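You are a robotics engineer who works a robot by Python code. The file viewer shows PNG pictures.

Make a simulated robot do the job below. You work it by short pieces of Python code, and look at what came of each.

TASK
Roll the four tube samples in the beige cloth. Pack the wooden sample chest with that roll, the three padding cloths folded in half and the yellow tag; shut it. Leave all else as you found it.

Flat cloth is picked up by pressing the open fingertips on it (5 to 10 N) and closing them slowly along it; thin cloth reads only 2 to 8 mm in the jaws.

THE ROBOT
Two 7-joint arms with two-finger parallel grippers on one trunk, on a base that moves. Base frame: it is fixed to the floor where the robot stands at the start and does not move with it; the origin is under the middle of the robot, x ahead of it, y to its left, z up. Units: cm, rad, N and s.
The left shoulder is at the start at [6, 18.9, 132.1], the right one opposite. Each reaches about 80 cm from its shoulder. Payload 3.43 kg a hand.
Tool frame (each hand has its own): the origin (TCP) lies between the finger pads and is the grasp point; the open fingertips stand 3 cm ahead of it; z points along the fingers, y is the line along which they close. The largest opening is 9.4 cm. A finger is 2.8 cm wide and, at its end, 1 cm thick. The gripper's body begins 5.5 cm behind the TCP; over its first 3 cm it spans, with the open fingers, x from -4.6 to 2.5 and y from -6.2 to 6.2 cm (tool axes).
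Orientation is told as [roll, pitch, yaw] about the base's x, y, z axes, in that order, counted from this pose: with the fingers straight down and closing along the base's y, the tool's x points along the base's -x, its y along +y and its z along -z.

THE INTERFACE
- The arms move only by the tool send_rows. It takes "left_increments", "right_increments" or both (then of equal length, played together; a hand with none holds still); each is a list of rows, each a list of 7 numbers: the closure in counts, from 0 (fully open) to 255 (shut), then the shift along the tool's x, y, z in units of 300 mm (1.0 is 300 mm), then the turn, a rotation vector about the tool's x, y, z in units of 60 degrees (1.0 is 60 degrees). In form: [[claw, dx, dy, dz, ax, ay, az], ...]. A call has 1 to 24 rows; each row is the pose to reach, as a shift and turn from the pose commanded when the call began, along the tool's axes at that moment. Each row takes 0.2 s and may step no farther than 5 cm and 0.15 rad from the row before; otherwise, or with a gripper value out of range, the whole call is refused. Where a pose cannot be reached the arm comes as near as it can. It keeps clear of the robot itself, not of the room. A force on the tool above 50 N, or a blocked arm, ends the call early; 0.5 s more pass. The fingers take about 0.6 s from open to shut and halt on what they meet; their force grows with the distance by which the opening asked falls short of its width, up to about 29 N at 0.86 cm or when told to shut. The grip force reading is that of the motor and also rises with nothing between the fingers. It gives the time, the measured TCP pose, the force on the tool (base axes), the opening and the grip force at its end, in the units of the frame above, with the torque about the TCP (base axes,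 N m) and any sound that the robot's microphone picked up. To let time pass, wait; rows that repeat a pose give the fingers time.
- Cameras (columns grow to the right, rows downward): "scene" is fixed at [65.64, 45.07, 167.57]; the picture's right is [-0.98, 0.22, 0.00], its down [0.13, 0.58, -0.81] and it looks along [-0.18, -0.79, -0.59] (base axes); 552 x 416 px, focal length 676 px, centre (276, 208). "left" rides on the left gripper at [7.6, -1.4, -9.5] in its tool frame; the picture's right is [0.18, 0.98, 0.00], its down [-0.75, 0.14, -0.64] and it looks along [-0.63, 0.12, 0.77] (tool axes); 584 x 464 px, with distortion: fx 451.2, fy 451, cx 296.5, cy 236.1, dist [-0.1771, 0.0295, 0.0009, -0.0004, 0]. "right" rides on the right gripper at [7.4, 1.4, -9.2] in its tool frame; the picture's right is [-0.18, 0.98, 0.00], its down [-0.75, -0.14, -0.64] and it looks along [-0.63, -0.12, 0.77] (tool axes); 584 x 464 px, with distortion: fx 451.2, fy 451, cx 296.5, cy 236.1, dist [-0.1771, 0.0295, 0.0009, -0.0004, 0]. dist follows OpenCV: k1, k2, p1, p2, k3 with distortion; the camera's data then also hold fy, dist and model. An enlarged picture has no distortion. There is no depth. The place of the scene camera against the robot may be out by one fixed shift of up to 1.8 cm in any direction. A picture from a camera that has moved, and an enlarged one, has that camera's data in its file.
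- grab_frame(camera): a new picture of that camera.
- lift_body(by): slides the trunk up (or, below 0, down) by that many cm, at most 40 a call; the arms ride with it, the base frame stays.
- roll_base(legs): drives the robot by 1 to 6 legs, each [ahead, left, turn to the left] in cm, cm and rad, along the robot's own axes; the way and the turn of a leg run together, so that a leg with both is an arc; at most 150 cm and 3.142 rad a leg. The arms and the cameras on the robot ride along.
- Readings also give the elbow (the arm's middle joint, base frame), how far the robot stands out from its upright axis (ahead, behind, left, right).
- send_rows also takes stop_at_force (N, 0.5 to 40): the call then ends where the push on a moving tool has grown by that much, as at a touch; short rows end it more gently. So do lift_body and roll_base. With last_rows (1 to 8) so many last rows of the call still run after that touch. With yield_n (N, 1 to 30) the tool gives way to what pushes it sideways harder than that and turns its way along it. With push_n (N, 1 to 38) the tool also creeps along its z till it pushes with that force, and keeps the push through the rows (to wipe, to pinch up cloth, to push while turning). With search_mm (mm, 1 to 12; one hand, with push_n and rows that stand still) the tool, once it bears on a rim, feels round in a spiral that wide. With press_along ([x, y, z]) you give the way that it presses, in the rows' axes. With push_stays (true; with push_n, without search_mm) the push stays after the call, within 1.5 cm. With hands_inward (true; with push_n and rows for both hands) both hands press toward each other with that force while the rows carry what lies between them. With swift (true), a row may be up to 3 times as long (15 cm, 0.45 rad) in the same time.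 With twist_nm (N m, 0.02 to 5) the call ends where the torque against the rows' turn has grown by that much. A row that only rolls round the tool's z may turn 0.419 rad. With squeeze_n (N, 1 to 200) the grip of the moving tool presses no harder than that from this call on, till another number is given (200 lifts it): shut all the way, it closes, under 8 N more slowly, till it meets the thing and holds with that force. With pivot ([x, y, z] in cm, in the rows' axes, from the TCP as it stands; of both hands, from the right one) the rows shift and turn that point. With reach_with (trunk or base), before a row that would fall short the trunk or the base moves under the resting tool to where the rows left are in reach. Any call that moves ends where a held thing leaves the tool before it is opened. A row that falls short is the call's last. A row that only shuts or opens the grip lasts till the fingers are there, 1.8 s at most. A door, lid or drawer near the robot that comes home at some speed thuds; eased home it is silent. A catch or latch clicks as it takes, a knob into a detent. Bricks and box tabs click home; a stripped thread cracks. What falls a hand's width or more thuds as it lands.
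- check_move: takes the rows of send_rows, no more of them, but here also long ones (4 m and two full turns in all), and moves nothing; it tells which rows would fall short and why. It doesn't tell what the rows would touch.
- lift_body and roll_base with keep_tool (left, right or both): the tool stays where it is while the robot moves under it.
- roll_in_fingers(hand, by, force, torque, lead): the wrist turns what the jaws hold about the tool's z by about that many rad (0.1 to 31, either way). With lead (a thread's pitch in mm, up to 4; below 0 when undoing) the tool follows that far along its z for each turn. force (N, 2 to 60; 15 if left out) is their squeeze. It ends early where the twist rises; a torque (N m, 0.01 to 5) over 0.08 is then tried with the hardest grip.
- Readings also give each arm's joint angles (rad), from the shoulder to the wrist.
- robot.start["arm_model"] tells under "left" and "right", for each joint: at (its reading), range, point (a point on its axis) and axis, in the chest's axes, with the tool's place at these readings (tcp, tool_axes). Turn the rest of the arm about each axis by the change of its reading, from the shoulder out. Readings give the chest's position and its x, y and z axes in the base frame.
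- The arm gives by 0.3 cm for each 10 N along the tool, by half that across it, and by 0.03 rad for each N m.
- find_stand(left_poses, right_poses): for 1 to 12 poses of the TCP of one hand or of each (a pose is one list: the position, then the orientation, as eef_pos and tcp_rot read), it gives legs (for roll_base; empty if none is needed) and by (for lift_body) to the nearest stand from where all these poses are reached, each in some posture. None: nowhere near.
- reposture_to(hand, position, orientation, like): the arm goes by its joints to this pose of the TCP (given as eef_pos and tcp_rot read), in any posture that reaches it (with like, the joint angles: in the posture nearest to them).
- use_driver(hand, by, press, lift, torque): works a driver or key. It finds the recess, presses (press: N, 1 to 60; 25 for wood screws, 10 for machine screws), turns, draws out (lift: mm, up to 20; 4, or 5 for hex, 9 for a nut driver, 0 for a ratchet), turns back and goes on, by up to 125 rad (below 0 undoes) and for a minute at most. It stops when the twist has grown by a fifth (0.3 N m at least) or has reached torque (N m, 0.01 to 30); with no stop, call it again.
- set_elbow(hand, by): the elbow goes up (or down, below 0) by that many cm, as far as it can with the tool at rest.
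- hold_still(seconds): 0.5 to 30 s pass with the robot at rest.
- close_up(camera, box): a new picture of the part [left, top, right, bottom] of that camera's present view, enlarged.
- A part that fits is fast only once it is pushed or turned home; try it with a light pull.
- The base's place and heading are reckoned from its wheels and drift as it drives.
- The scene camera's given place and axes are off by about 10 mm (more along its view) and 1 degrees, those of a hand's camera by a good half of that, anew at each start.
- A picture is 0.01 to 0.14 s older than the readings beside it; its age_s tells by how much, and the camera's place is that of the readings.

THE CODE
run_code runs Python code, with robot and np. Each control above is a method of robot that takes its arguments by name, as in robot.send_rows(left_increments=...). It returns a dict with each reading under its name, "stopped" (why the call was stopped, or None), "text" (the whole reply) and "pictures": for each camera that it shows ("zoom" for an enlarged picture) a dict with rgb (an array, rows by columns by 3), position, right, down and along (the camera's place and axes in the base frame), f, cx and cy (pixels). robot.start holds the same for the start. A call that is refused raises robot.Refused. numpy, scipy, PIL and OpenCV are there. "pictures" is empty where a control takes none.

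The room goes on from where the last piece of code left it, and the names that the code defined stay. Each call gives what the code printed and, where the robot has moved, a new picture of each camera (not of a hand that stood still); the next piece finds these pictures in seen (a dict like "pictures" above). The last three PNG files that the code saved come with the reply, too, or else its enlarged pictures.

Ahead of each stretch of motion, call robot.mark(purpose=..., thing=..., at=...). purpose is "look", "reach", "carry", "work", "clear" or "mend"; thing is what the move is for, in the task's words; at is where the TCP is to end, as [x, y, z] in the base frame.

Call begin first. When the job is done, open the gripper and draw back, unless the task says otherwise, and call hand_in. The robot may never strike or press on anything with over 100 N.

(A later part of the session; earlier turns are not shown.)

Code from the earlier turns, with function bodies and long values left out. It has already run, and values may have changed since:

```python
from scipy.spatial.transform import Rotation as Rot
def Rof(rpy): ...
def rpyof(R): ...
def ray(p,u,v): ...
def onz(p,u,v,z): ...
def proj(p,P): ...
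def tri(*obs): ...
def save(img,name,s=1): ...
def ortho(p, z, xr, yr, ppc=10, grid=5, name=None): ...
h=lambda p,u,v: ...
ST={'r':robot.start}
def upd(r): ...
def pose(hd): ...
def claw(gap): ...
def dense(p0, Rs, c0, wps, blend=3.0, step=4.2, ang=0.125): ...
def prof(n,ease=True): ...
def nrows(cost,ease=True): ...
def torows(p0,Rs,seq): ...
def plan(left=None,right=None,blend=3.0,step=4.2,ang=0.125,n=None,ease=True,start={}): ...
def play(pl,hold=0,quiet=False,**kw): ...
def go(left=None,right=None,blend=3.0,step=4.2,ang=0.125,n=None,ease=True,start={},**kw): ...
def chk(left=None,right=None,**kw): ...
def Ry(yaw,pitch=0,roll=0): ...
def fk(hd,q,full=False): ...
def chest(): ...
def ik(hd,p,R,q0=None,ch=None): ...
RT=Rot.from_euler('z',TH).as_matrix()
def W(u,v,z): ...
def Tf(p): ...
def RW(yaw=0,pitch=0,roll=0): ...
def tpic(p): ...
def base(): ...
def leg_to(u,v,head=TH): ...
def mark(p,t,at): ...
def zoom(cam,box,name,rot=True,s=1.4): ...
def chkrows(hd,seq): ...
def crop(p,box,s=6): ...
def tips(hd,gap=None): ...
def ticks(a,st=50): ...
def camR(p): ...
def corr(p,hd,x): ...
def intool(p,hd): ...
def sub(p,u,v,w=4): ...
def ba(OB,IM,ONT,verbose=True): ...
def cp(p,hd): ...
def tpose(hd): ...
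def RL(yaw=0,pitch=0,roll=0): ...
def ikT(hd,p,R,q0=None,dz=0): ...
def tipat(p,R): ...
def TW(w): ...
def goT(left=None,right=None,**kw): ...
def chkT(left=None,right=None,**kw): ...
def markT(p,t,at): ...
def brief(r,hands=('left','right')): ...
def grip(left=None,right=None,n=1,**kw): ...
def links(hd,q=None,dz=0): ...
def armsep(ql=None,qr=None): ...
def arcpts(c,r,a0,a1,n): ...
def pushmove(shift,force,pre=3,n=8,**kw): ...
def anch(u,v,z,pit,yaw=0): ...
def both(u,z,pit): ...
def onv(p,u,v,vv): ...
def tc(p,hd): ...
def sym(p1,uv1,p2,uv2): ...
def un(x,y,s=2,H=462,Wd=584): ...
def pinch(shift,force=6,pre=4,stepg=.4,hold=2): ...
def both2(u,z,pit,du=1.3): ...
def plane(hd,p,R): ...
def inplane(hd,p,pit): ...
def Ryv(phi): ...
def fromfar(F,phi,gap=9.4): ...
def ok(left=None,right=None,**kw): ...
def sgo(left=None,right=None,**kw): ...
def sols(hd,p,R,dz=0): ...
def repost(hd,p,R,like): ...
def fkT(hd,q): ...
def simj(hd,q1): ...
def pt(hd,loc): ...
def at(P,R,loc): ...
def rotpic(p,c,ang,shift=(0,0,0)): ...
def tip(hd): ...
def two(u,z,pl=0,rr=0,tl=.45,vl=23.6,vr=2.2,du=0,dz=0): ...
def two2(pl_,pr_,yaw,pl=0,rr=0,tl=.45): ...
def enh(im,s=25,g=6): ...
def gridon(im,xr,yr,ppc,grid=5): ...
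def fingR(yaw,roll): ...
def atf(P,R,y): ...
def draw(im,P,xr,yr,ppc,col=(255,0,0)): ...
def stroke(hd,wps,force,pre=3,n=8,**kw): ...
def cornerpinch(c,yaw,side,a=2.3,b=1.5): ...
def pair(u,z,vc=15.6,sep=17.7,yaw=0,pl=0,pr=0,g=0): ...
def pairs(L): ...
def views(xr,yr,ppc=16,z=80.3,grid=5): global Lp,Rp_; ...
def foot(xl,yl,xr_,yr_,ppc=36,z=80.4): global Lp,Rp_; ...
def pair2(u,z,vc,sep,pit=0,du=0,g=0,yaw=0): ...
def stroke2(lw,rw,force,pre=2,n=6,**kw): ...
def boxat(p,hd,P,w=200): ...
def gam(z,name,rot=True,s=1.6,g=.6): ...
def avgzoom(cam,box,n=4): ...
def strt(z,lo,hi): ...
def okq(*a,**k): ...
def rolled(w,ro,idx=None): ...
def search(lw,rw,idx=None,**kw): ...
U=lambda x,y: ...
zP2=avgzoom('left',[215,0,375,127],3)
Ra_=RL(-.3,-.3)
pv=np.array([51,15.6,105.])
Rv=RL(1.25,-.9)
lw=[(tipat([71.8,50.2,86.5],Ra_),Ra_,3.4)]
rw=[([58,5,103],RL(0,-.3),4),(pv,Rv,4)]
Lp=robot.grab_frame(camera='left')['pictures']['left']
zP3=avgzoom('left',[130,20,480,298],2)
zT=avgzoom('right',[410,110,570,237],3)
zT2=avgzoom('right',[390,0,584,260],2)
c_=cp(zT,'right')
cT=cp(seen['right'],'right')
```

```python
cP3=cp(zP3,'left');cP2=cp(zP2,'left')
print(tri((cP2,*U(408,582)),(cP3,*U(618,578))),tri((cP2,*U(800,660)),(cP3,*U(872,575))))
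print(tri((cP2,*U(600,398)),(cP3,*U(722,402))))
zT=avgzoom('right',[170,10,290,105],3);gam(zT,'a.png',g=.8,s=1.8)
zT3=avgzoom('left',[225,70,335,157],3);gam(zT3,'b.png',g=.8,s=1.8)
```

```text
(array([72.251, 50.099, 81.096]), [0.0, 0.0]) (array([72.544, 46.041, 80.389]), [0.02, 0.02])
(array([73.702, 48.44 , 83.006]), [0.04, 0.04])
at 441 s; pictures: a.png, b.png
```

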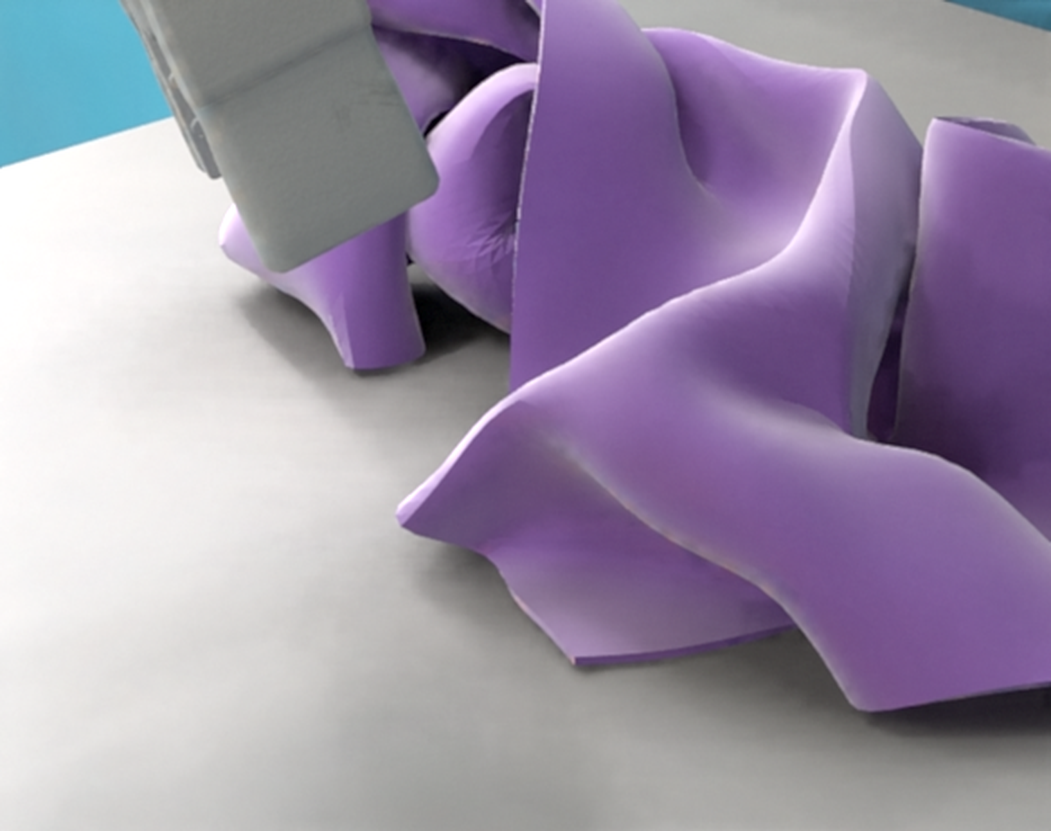

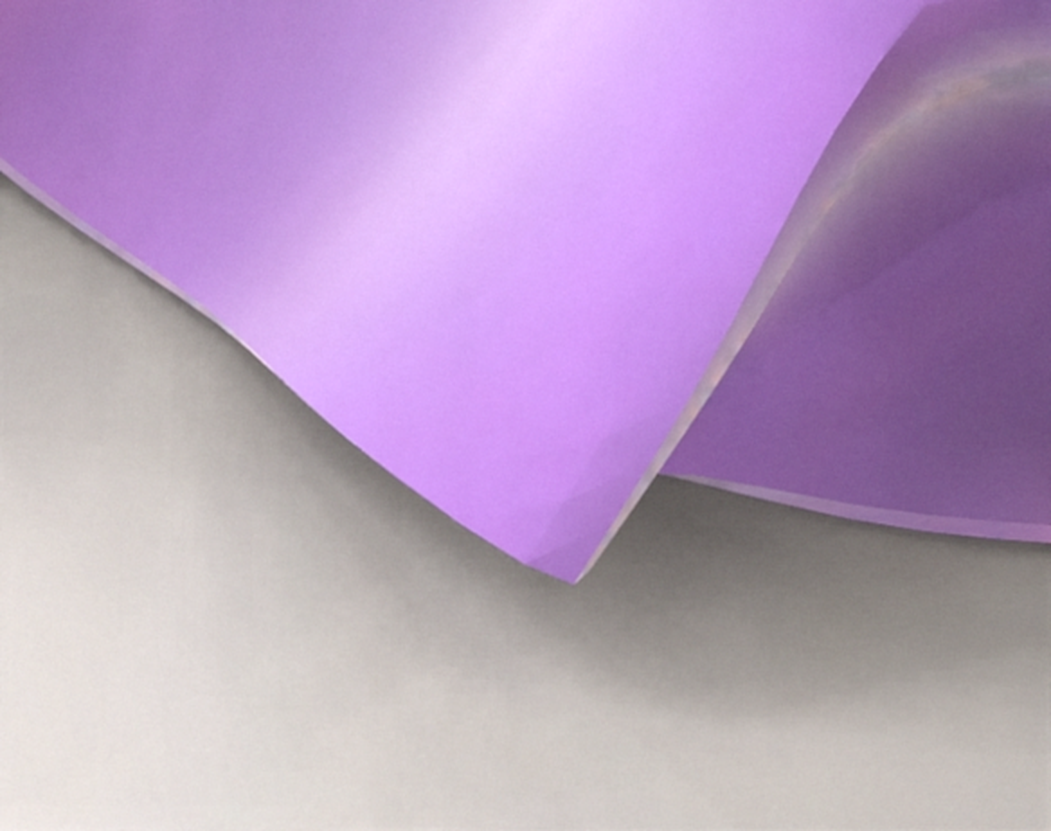

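```python
Ra_=RL(-.6,-.3)
tA=np.array([73.15,49.35,80.95])
r=sgo([(tipat(tA+[-.5,.3,2.5],Ra_),Ra_,3.4),(tipat(tA,Ra_),Ra_,3.4)],blend=1,step=2.5)
r=grip(left=0)
AL2=np.array([58,39.6,122.]);RA2=RL(0,-.4)
lw=[(tipat(tA+[-.5,0,5],Ra_),Ra_,0),([69,47,108],RL(-.3,-.35),0),([64,44,120],RL(-.1,-.4),0),(AL2,RA2,0)]
print(okq(lw,None,step=3.6))
```

```text
t 442.3 stopped: None
  left T [72.39 49.77 83.73] [-0.002 -0.297 -0.605] F [-0.2  0.1  0.5] gap 3.5 g 0.1 q [ 0.15  1.42  0.6   0.56  0.56  0.39 -1.26]
t 442.9 stopped: None
  left T [72.4  49.82 83.74] [-0.002 -0.297 -0.605] F [-0.3  0.2  0.6] gap 0.24 g 28.8 q [ 0.16  1.42  0.6   0.56  0.56  0.39 -1.26]
True
at 443 s; pictures: scene, left
```

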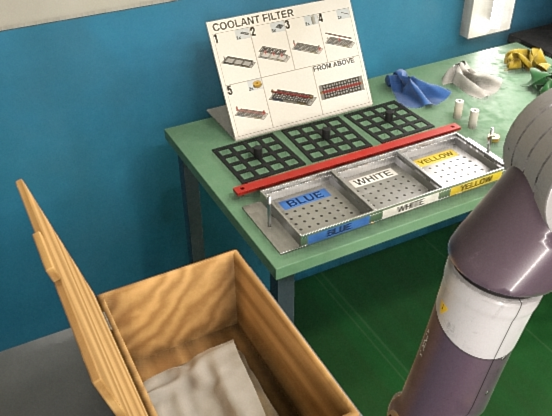

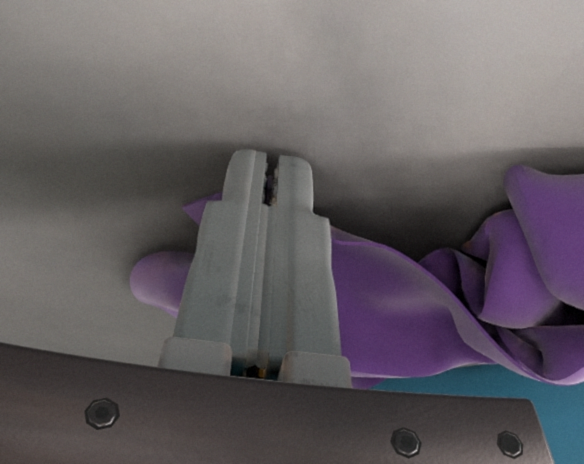

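```python
AL2=np.array([59,39.6,123.])
lw=[(tipat(tA+[-.5,0,5],Ra_),Ra_,0),([70,48,108],RL(-.3,-.35),0),([66,45,121],RL(-.1,-.4),0),(AL2,RA2,0)]
markT('work','spread the purple padding cloth',AL2)
r=sgo(lw,None,step=3.6)
r=upd(robot.hold_still(seconds=1.0))
def rview(hd,name,s=1.6,g=.75):
    p=robot.grab_frame(camera=hd)['pictures'][hd];im=255*(p['rgb']/255.)**g;save(im[::-1,::-1],name,s);return p
Rp_=rview('right','a.png')
```

```text
t 446.6 stopped: None
  left T [ 58.87  39.6  123.03] [ 0.002 -0.401 -0.003] F [0.2 0.3 0.2] gap 0.27 g 28.8 q [-0.23 -0.12  0.64  1.91 -0.27  0.33  0.46]
at 448 s; pictures: scene, left, a.png
```

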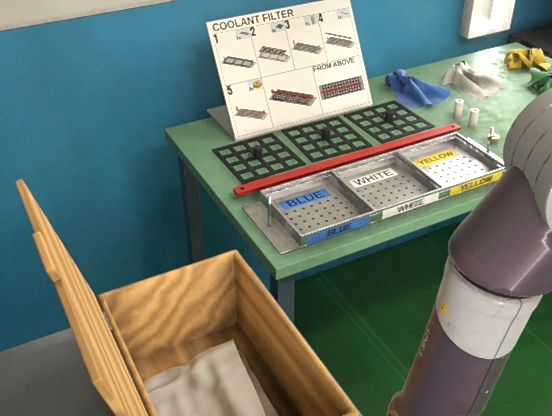

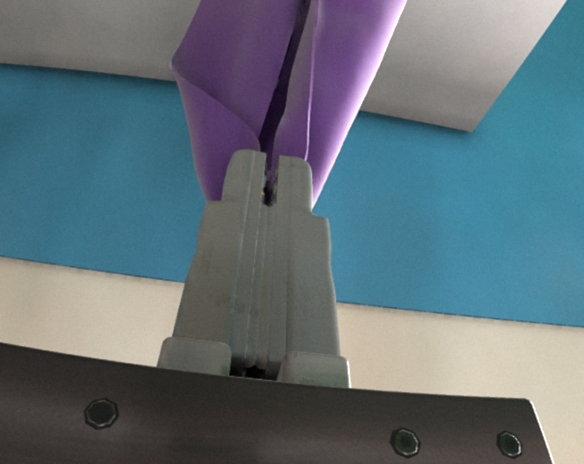

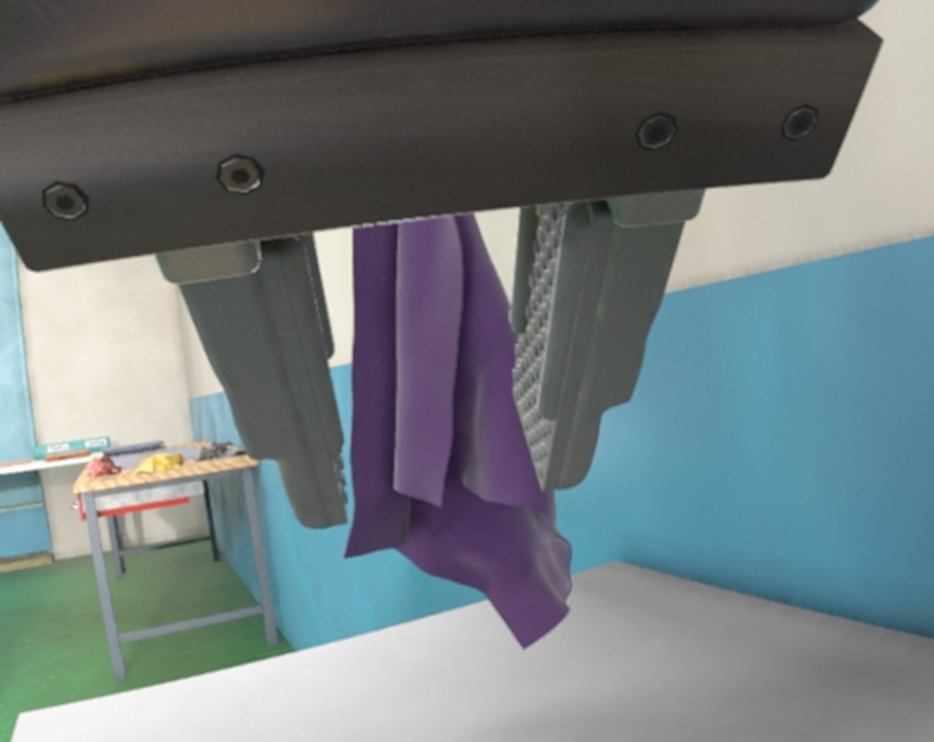

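```python
zQ1=avgzoom('right',[170,40,450,262],2);gam(zQ1,'a.png',g=.55,s=1.8)
zQ0=avgzoom('left',[130,0,430,238],2);gam(zQ0,'b.png',g=.7,s=1.4)
```

```text
at 452 s; pictures: a.png, b.png
```

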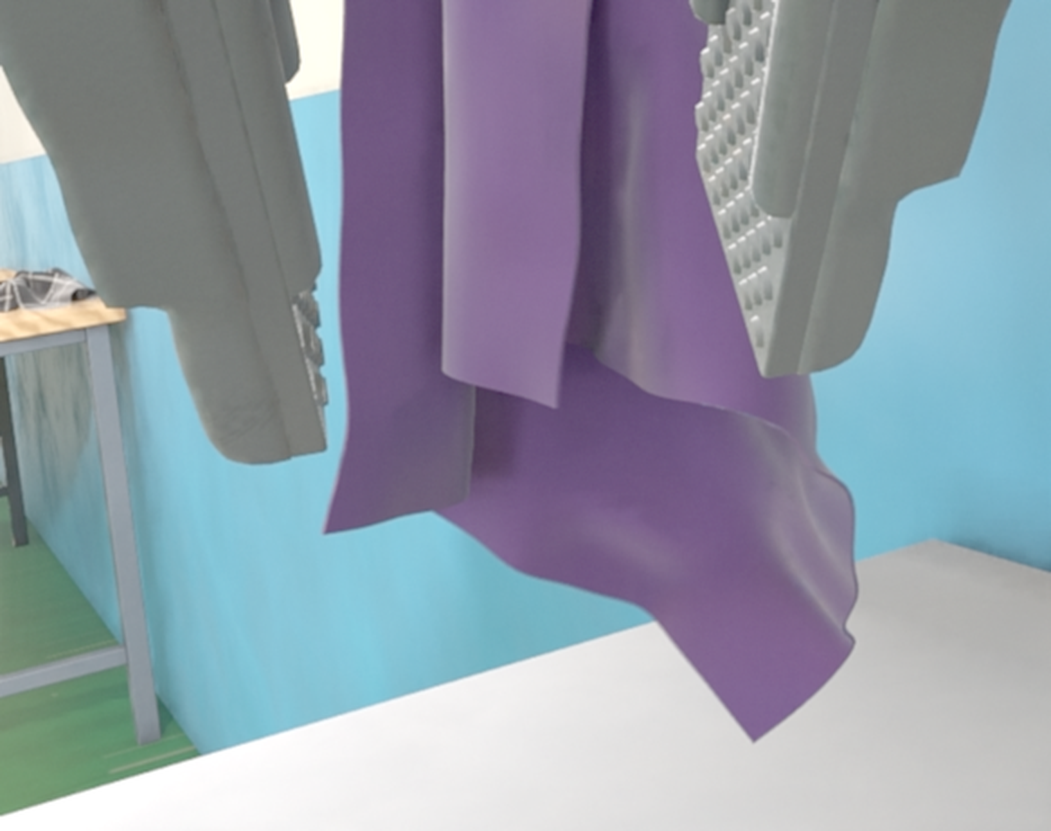

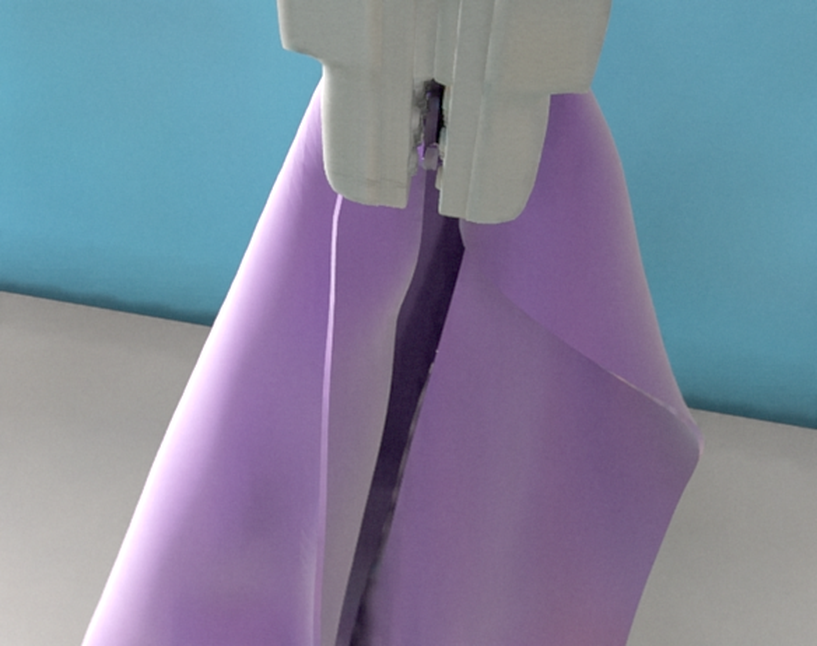

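```python
tA0=tip('left');RA0=tpose('left')[1];cQ1=cp(zQ1,'right')
dy=1.0;RA3=RL(dy,-.4)
lw=[(tipat(tA0,RL(dy/2,-.4)),RL(dy/2,-.4),0),(tipat(tA0,RA3),RA3,0)]
r=sgo(lw,None,ang=.1);print(armsep())
r=upd(robot.hold_still(seconds=1.0))
zQ2=avgzoom('right',[170,40,450,262],2);gam(zQ2,'a.png',g=.55,s=1.8)
```

```text
t 455.3 stopped: None
  left T [ 59.45  38.59 123.03] [ 0.    -0.403  1.004] F [-0.   0.7  0.2] gap 0.27 g 28.8 q [-0.41  0.02  0.74  1.57 -0.55  0.83  1.8 ]
(np.float64(30.6), array([ 59.,  39., 123.]), array([ 51.,  15., 105.]))
at 456 s; pictures: scene, left, a.png
```

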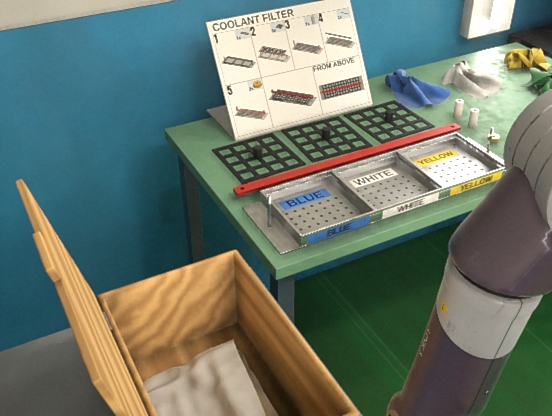

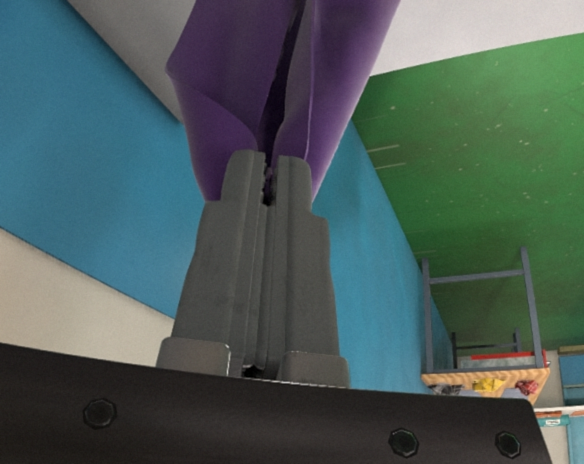

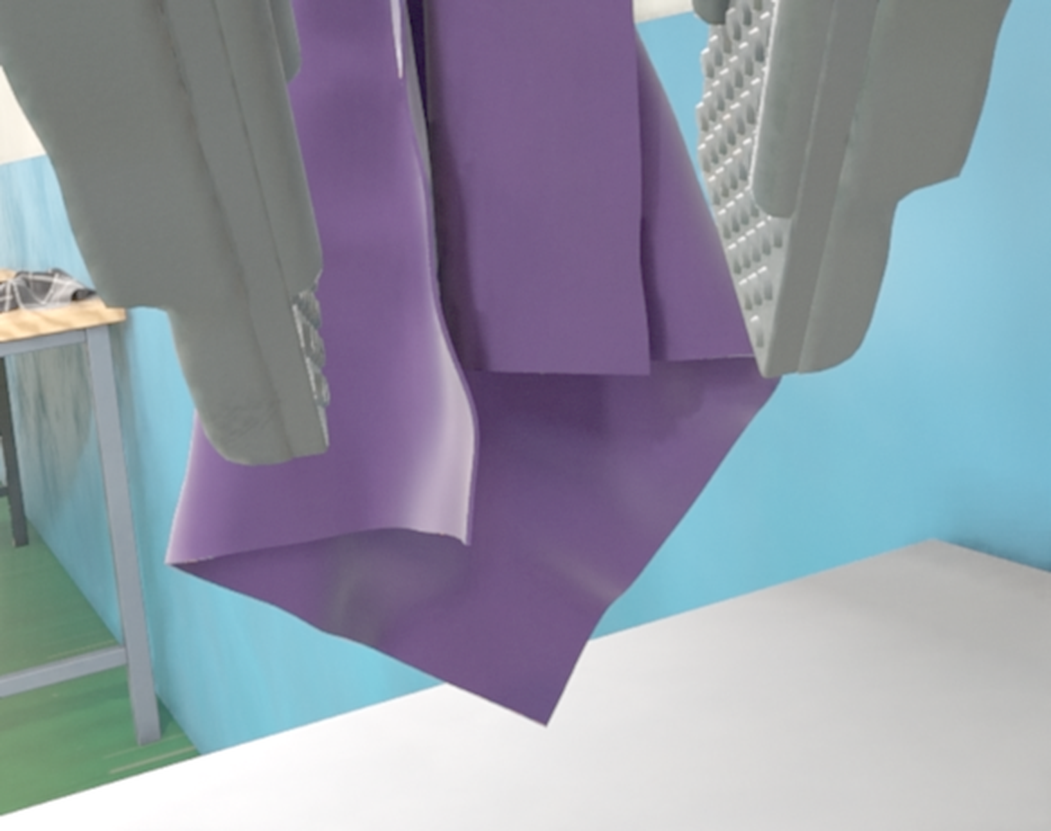

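```python
def vcam(c,p_from,R_from,p_to,R_to):
    M=R_to@R_from.T;d=dict(c);d['position']=M@(np.array(c['position'])-p_from)+p_to
    for k_ in ('right','down','along'): d[k_]=M@np.array(c[k_])
    return d
v1=vcam(cQ1,tA0,RA0,tip('left'),tpose('left')[1]);cQ2=cp(zQ2,'right')
for nm,a_,b_ in (('cornerL',(325,533),(468,545)),('bend',(465,497),(390,529)),('cornerF',(557,407),(650,374)),('foldF',(445,372),(475,368)),('low',(755,741),(547,725)),('edgeup',(348,430),(477,430))):
    X_,e_=tri((v1,*U(*a_)),(cQ2,*U(*b_)));print(nm,X_.round(1),e_)
print(tip('left'))
```

```text
cornerL [57.  35.7 96.1] [0.04, 0.04]
bend [56.9 41.2 95.5] [0.08, 0.08]
cornerF [62.8 37.5 98.5] [0.04, 0.04]
foldF [58.8 38.7 99.3] [0.1, 0.1]
low [62.  45.7 87.9] [0.2, 0.2]
edgeup [57.7 36.2 98.4] [0.03, 0.03]
[ 60.161  39.572 120.25 ]
at 456 s; pictures: none, as the robot has not moved
```

```python
Rg_=RL(np.pi/2,-1.5)
markT('reach','corner of the purple padding cloth',tipat([57.3,38,97.4],Rg_))
rw=[(tipat([56.5,26,98.5],RL(1.5,-1.35)),RL(1.5,-1.35),3.0),(tipat([57.2,32.5,97.5],Rg_),Rg_,2.8)]
r=sgo(None,rw,blend=2,step=3);print(armsep())
zQ3=avgzoom('right',[150,40,450,278],2);gam(zQ3,'a.png',g=.55,s=1.8)
```

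```text
t 458.4 stopped: None
  right T [57.17 29.55 97.74] [-0.072 -1.499  1.645] F [1.5 4.6 1.5] gap 2.99 g 0.1 q [-0.02  1.25  1.06  0.58 -1.57 -1.5   0.25]
(np.float64(27.0), array([ 59.,  39., 123.]), array([57., 30., 98.]))
at 458 s; pictures: scene, right, a.png
```

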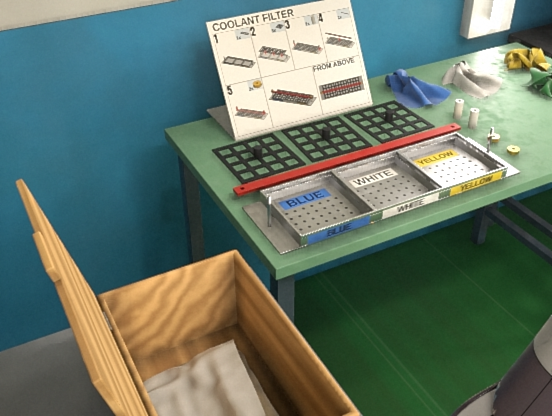

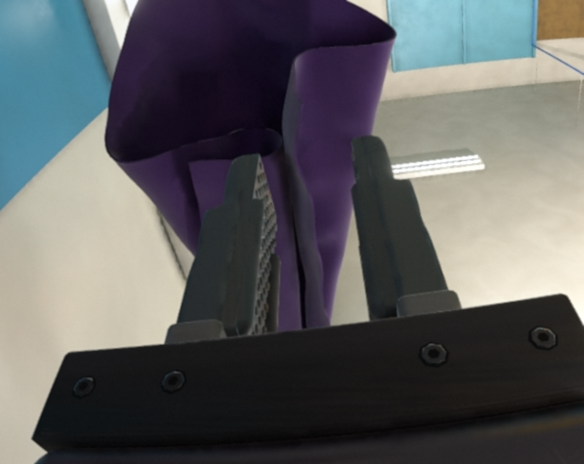

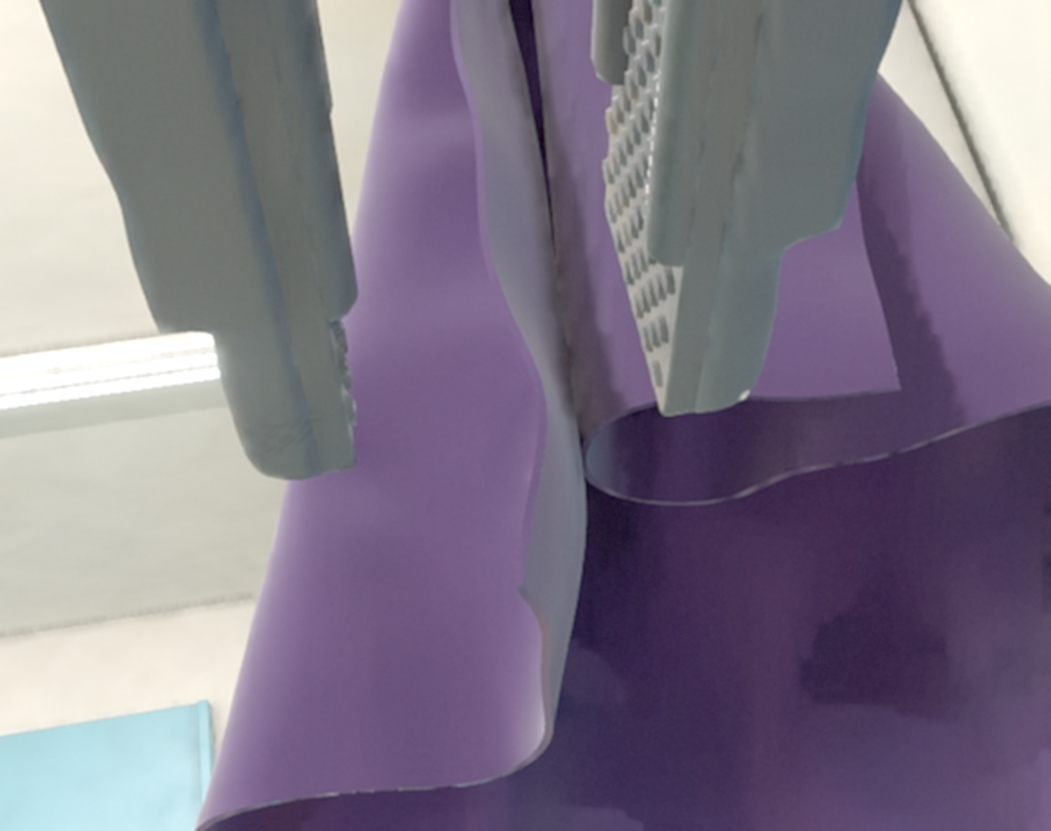

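```python
cQ3=cp(zQ3,'right')
Xc,e_=tri((cQ2,*U(468,545)),(cQ3,*U(521,592)));print(Xc.round(2),e_)
print(tri((cQ2,*U(650,374)),(cQ3,*U(899,389))))
for xy,zz in (((545,745),95.7),((542,630),96),((545,410),99)): print(onz(cQ3,*U(*xy),zz).round(1))
print(tip('right'))
```

```text
[57.12 36.19 96.05] [0.0, 0.0]
(array([62.988, 37.818, 98.55 ]), [0.09, 0.09])
[57.4 42.  95.7]
[57.4 37.6 96. ]
[58.  37.5 99. ]
[57.163 32.546 97.525]
at 458 s; pictures: none, as the robot has not moved
```

```python
r=sgo(None,[(tipat([57.4,38.45,97.35],Rg_),Rg_,2.6)],step=2)
r=grip(right=0)
zQ4=avgzoom('right',[150,40,450,278],2);gam(zQ4,'a.png',g=.55,s=1.5)
```

```text
t 459.9 stopped: None
  right T [57.43 35.48 97.56] [ 0.052 -1.501  1.523] F [1.3 4.6 1.5] gap 2.69 g 0.0 q [-0.18  1.28  1.01  0.56 -1.41 -1.45  0.28]
t 460.6 stopped: None
  right T [57.41 35.53 97.57] [ 0.061 -1.501  1.514] F [1.4 4.6 1.5] gap 0.2 g 28.5 q [-0.19  1.28  1.01  0.56 -1.41 -1.45  0.28]
at 461 s; pictures: scene, right, a.png
```

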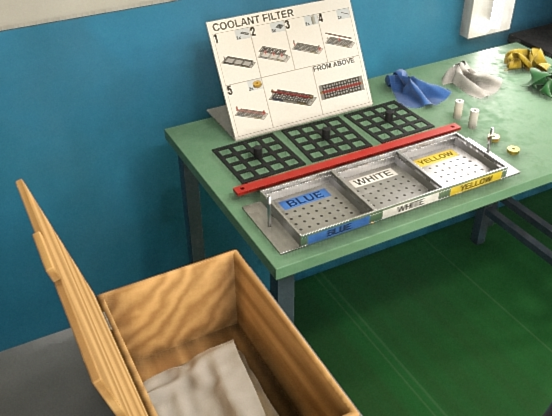

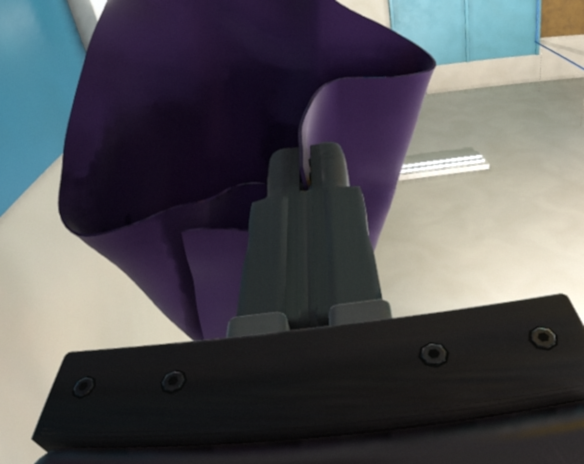

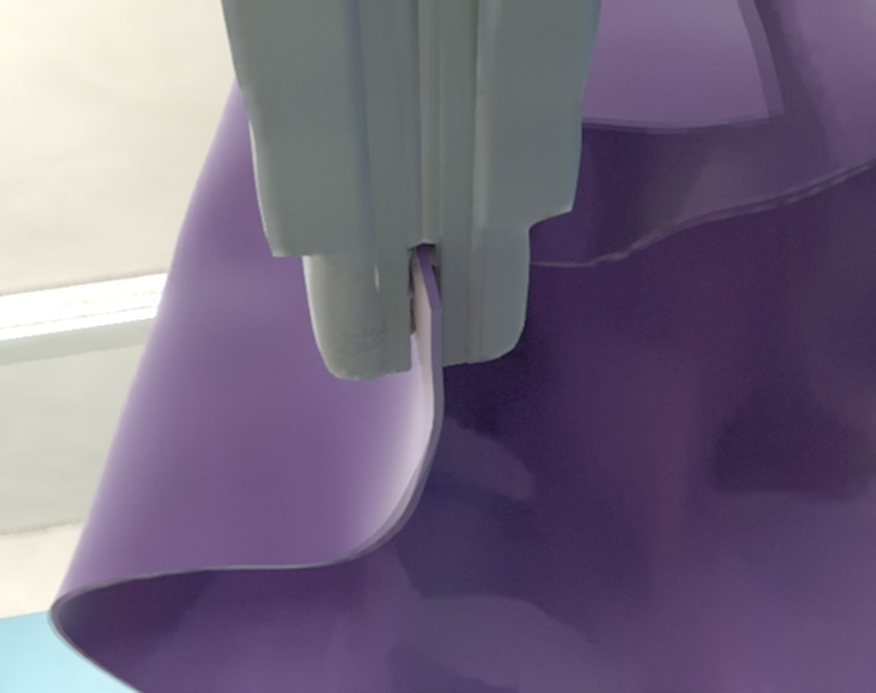

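```python
RB=RL(np.pi/2,-.3);tB=np.array([58,20,120.5])
rw=[(tipat([57.5,29,102],RL(np.pi/2,-1.2)),RL(np.pi/2,-1.2),0),(tipat([58,23,112],RL(np.pi/2,-.75)),RL(np.pi/2,-.75),0),(tipat(tB,RB),RB,0)]
lw=[(tipat([60,42,118],RL(.7,-.4)),RL(.7,-.4),0),(tipat([59.5,42,114],RL(.3,-.45)),RL(.3,-.45),0),(tipat([59,37,109],RL(-.1,-.55)),RL(-.1,-.55),0)]
print(okq(lw,rw,step=3.2));chkT(lw,rw,step=3.2)
pl=plan(TW(lw),TW(rw),step=3.2);ql=ST['r']['left_joint angles'];qr=ST['r']['right_joint angles']
for (p1,R1_,_),(p2,R2__,_) in list(zip(pl['left'][2],pl['right'][2]))[::2]:
    ql=ikT('left',Tf(p1),RT.T@R1_,ql)[0];qr=ikT('right',Tf(p2),RT.T@R2__,qr)[0]
    print(round(np.linalg.norm(p1+3*R1_[:,2]-p2-3*R2__[:,2]),1),armsep(ql,qr)[0],ql.round(2),qr.round(2))
```

```text
True
13 every row is in reach
22.3 24.9 [-0.4   0.    0.75  1.59 -0.57  0.79  1.75] [-0.15  1.2   1.05  0.61 -1.46 -1.42  0.28]
20.5 23.1 [-0.35 -0.05  0.78  1.67 -0.63  0.65  1.61] [-0.03  0.91  1.16  0.81 -1.61 -1.31  0.27]
19.3 21.6 [-0.31 -0.09  0.84  1.74 -0.73  0.49  1.51] [ 0.05  0.6   1.2   1.03 -1.76 -1.15  0.34]
18.2 20.1 [-0.28 -0.15  0.95  1.76 -0.89  0.34  1.48] [ 0.05  0.3   1.14  1.26 -1.94 -0.99  0.53]
18.3 19.7 [-0.28 -0.26  1.18  1.68 -1.09  0.24  1.51] [ 0.02  0.11  1.02  1.42 -2.2  -0.88  0.83]
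19.0 19.2 [-0.31 -0.29  1.32  1.63 -1.73  0.15  2.  ] [-0.07 -0.    0.88  1.49 -2.54 -0.84  1.22]
20.5 19.7 [-0.32 -0.29  1.39  1.6  -2.29  0.15  2.48] [-0.13 -0.04  0.8   1.5  -2.75 -0.88  1.44]
at 462 s; pictures: scene
```

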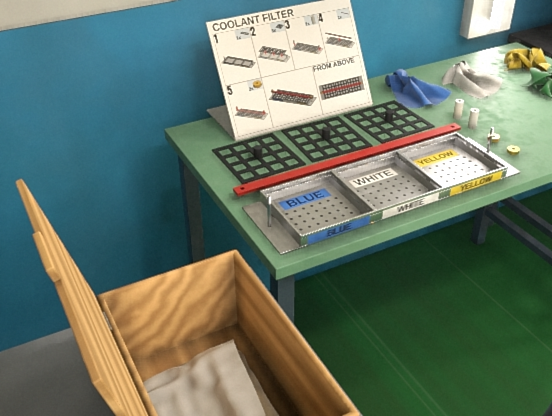

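```python
def tiltR(yaw,tau,phi): return Rot.from_rotvec(-tau*np.array([-np.sin(phi),np.cos(phi),0])).as_matrix()@RL(yaw,0)
def wp(t,R_,g): return (tipat(t,R_),R_,g)
def azim(hd,t): 
    s_=links(hd)[0];return np.arctan2(t[1]-s_[1],t[0]-s_[0])
def preview(lw,rw,every=2,**kw):
    pl=plan(None if lw is None else TW(lw),None if rw is None else TW(rw),**kw);q={hd:np.array(ST['r'][hd+'_joint angles']) for hd in ('left','right')};t={hd:tip(hd) for hd in q}
    N=len(next(iter(pl.values()))[2])
    for i in range(N):
        for hd in pl:
            p1,R1_,_=pl[hd][2][i];q[hd]=ikT(hd,Tf(p1),RT.T@R1_,q[hd])[0];t[hd]=Tf(p1+3*R1_[:,2])
        if i%every==0 or i==N-1: print(i,'d',round(np.linalg.norm(t['left']-t['right']),1),'sep',armsep(q['left'],q['right'])[0],q['left'].round(2),q['right'].round(2))
    print('ok',okq(lw,rw,**kw))
h=np.pi/2;ar_=azim('right',[58,22]);al_=azim('left',[59,41]);print(ar_,al_,(tiltR(h,1.5,h)-RL(h,-1.5)).round(2).max())
rw=[wp([57.5,30,100],tiltR(h,1.0,1.3),0),wp([58,25,105],tiltR(h,.65,.65),0),wp([58,22,111],tiltR(h,.45,ar_),0),wp([58,20,120.5],tiltR(h,.1,ar_),0)]
lw=[wp([60,42,119],tiltR(.7,.4,.4),0),wp([59.5,42,117],tiltR(.3,.4,al_),0),wp([59,41,114],tiltR(0,.55,al_),0),wp([59,37,109],tiltR(-.3,.75,al_-.1),0)]
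preview(lw,rw,step=3.2)
```

```text
0.3622038555743102 -0.14196379737210474 -0.0
0 d 22.8 sep 25.4 [-0.4  -0.01  0.75  1.6  -0.56  0.79  1.76] [-0.17  1.2   1.06  0.61 -1.42 -1.41  0.25]
2 d 22.1 sep 24.4 [-0.33 -0.1   0.78  1.71 -0.59  0.59  1.61] [-0.12  0.88  1.24  0.81 -1.42 -1.22  0.12]
4 d 22.1 sep 24.2 [-0.24 -0.14  0.78  1.81 -0.56  0.4   1.37] [-0.09  0.57  1.37  1.01 -1.37 -1.01 -0.01]
6 d 21.3 sep 23.3 [-0.17 -0.09  0.69  1.93 -0.41  0.25  1.02] [-0.12  0.27  1.46  1.19 -1.23 -0.79 -0.13]
8 d 20.4 sep 22.1 [-0.12 -0.04  0.64  2.    0.    0.12  0.4 ] [-0.21 -0.02  1.55  1.32 -1.01 -0.54 -0.28]
10 d 19.2 sep 20.4 [-0.13 -0.09  0.76  2.02  0.01 -0.04  0.24] [-0.32 -0.29  1.62  1.39 -0.83 -0.24 -0.39]
12 d 18.4 sep 19.1 [-0.16 -0.08  0.86  2.04  0.02 -0.26  0.1 ] [-0.35 -0.04  0.93  1.82 -0.9  -0.02 -0.31]
14 d 18.8 sep 19.3 [-0.22 -0.02  0.99  2.01  0.02 -0.52 -0.  ] [-0.32  0.07  0.56  1.85  0.02  0.43 -1.26]
16 d 20.5 sep 20.7 [-0.25  0.03  1.07  1.97  0.01 -0.67 -0.06] [-0.31  0.11  0.46  1.76  0.01  0.71 -1.27]
ok True
at 462 s; pictures: scene
```

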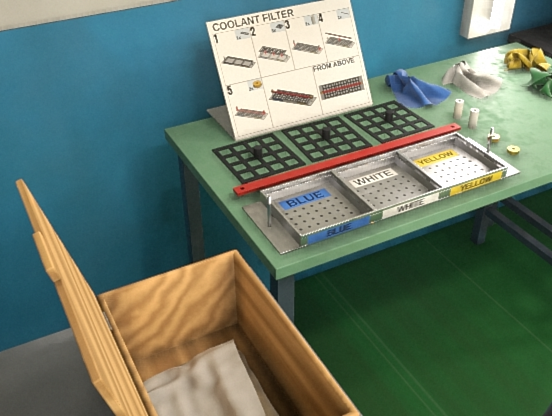

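```python
lw=[wp([60,41,117.5],tiltR(.7,.4,.4),0),wp([59.5,41,115.5],tiltR(.3,.4,al_),0),wp([59,40,113],tiltR(0,.55,al_),0),wp([59,35,107],tiltR(-.3,.75,al_-.1),0)]
markT('work','spread the purple padding cloth',rw[-1][0])
r=sgo(lw,rw,step=3.2)
r=grip(left=4)
lw=[wp([55,42,106],tiltR(-.8,.85,-.7),4),(np.array([52,46,102.]),RL(-1.3,-.95),4)]
preview(lw,None,every=3)
```

```text
CHECK: left hand would fall short: row 12, 14, 15, 16, 17 (row 12: joint 2 at its end (1 is at the shoulder); short by 0.4 cm and 0.035 rad; another posture of the arm reaches the last pose; with reach_with the robot looks for a place from which the rows are in reach)
Traceback (most recent call last):
  File "code211", line 3, in <module>
    r=sgo(lw,rw,step=3.2)
  File "code111", line 11, in sgo
    if not ok(left,right,**kw): raise RuntimeError('not in reach')
                                ^^^^^^^^^^^^^^^^^^^^^^^^^^^^^^^^^^
RuntimeError: not in reach
at 462 s; pictures: scene
```

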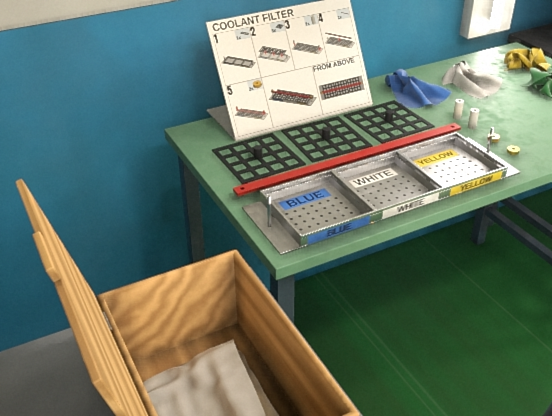

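```python
for tau,uu in ((.6,60),(.55,61),(.5,62),(.45,63)):
    lw=[wp([60,41,117.5],tiltR(.7,.4,.4),0),wp([60,41,115.5],tiltR(.3,.35,al_),0),wp([uu,40,112],tiltR(0,.42,al_),0),wp([uu,35,106],tiltR(-.3,tau,al_-.05),0)]
    if okq(lw,rw,step=3.2): print(tau,uu);break
r=sgo(lw,rw,step=3.2)
r=grip(left=4)
lw=[wp([57,42,104],tiltR(-.8,.8,-.7),4),(np.array([53,46,101.]),RL(-1.3,-.95),4)]
preview(lw,None,every=3)
```

```text
0.6 60
t 466.8 stopped: None
  left T [ 58.35  35.25 108.5 ] [ 0.066 -0.599 -0.319] F [-0.4 -0.2  1.8] gap 0.27 g 28.6 q [-0.34  0.42  0.61  2.08  0.14 -0.57 -0.1 ]
  right T [ 57.67  19.88 123.45] [-0.094 -0.035  1.568] F [-0.   0.6 -1. ] gap 0.2 g 29.0 q [-0.31  0.34  0.01  2.04  0.    0.65 -1.26]
t 467.5 stopped: None
  left T [ 58.35  35.32 108.51] [ 0.065 -0.597 -0.319] F [-0.4  0.6  0.1] gap 3.94 g 0.1 q [-0.33  0.42  0.61  2.08  0.14 -0.57 -0.1 ]
0 d 21.6 sep 19.9 [-0.28  0.42  0.64  2.09  0.01 -0.63 -0.09] [-0.31  0.34  0.01  2.04  0.01  0.65 -1.26]
3 d 25.6 sep 26.8 [ 0.11  0.48  0.73  2.1  -0.59 -0.88 -0.22] [-0.31  0.34  0.01  2.04  0.01  0.65 -1.26]
6 d 29.0 sep 31.2 [ 0.42  0.68  0.66  1.96 -1.21 -0.9  -0.26] [-0.31  0.34  0.01  2.04  0.01  0.65 -1.26]
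9 d 31.7 sep 34.3 [ 0.53  0.92  0.53  1.78 -1.73 -0.92 -0.11] [-0.31  0.34  0.01  2.04  0.01  0.65 -1.26]
10 d 32.1 sep 34.8 [ 0.54  0.95  0.51  1.75 -1.79 -0.93 -0.08] [-0.31  0.34  0.01  2.04  0.01  0.65 -1.26]
ok True
at 468 s; pictures: scene, right, left
```

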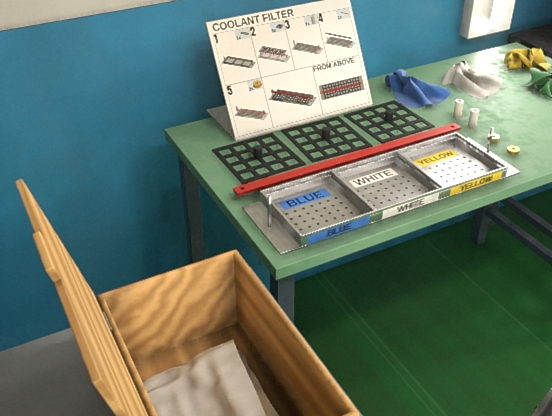

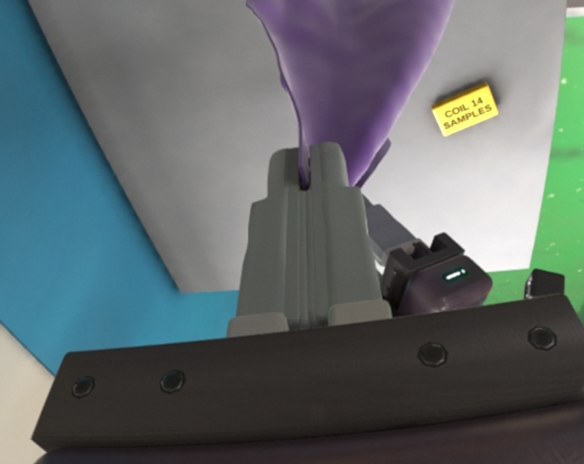

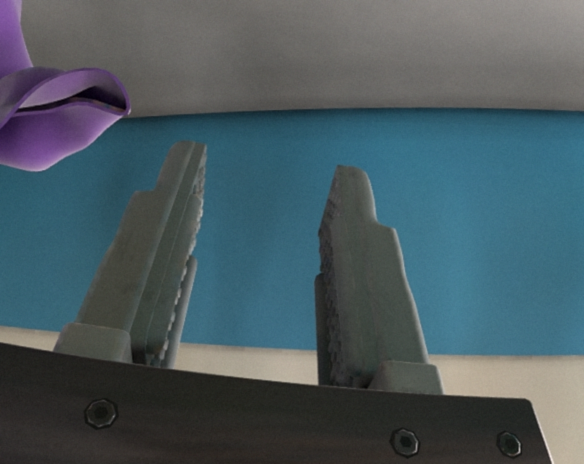

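```python
markT('reach','second corner of the purple padding cloth',lw[-1][0])
r=sgo(lw,None)
r=upd(robot.hold_still(seconds=1.0))
Lp=rview('left','a.png')
```

```text
t 471.3 stopped: None
  left T [ 52.96  45.95 100.97] [-0.002 -0.951 -1.296] F [-0.7 -0.   0.1] gap 3.94 g 0.0 q [ 0.54  0.94  0.54  1.74 -1.79 -0.93 -0.09]
at 473 s; pictures: scene, left, a.png
```

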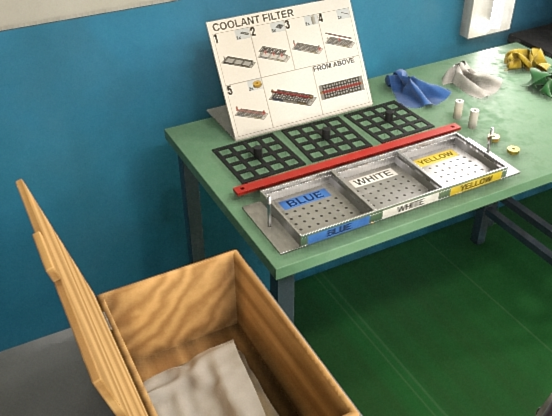

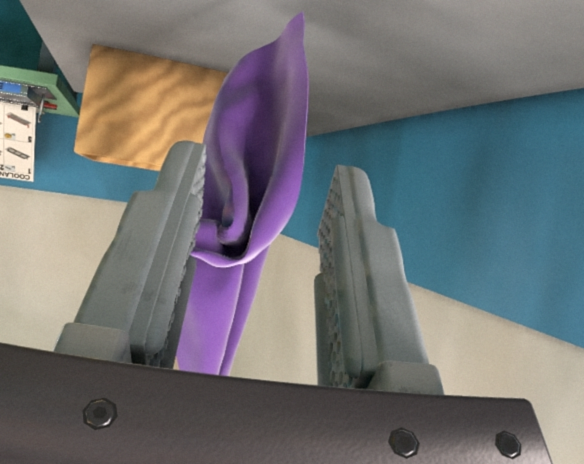

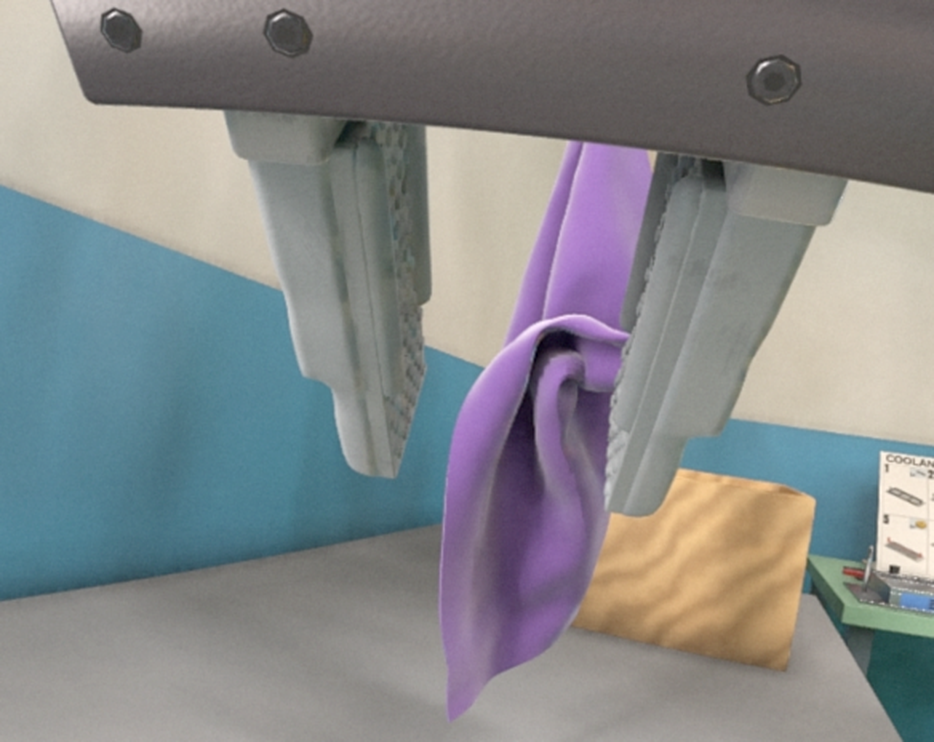

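```python
zQ1=avgzoom('left',[130,130,350,305],2);gam(zQ1,'a.png',g=.8,s=1.8)
zQ0=avgzoom('left',[130,0,400,215],2);gam(zQ0,'b.png',g=.8,s=1.5)
Rp_=rview('right','c.png')
```

```text
at 475 s; pictures: a.png, b.png, c.png
```

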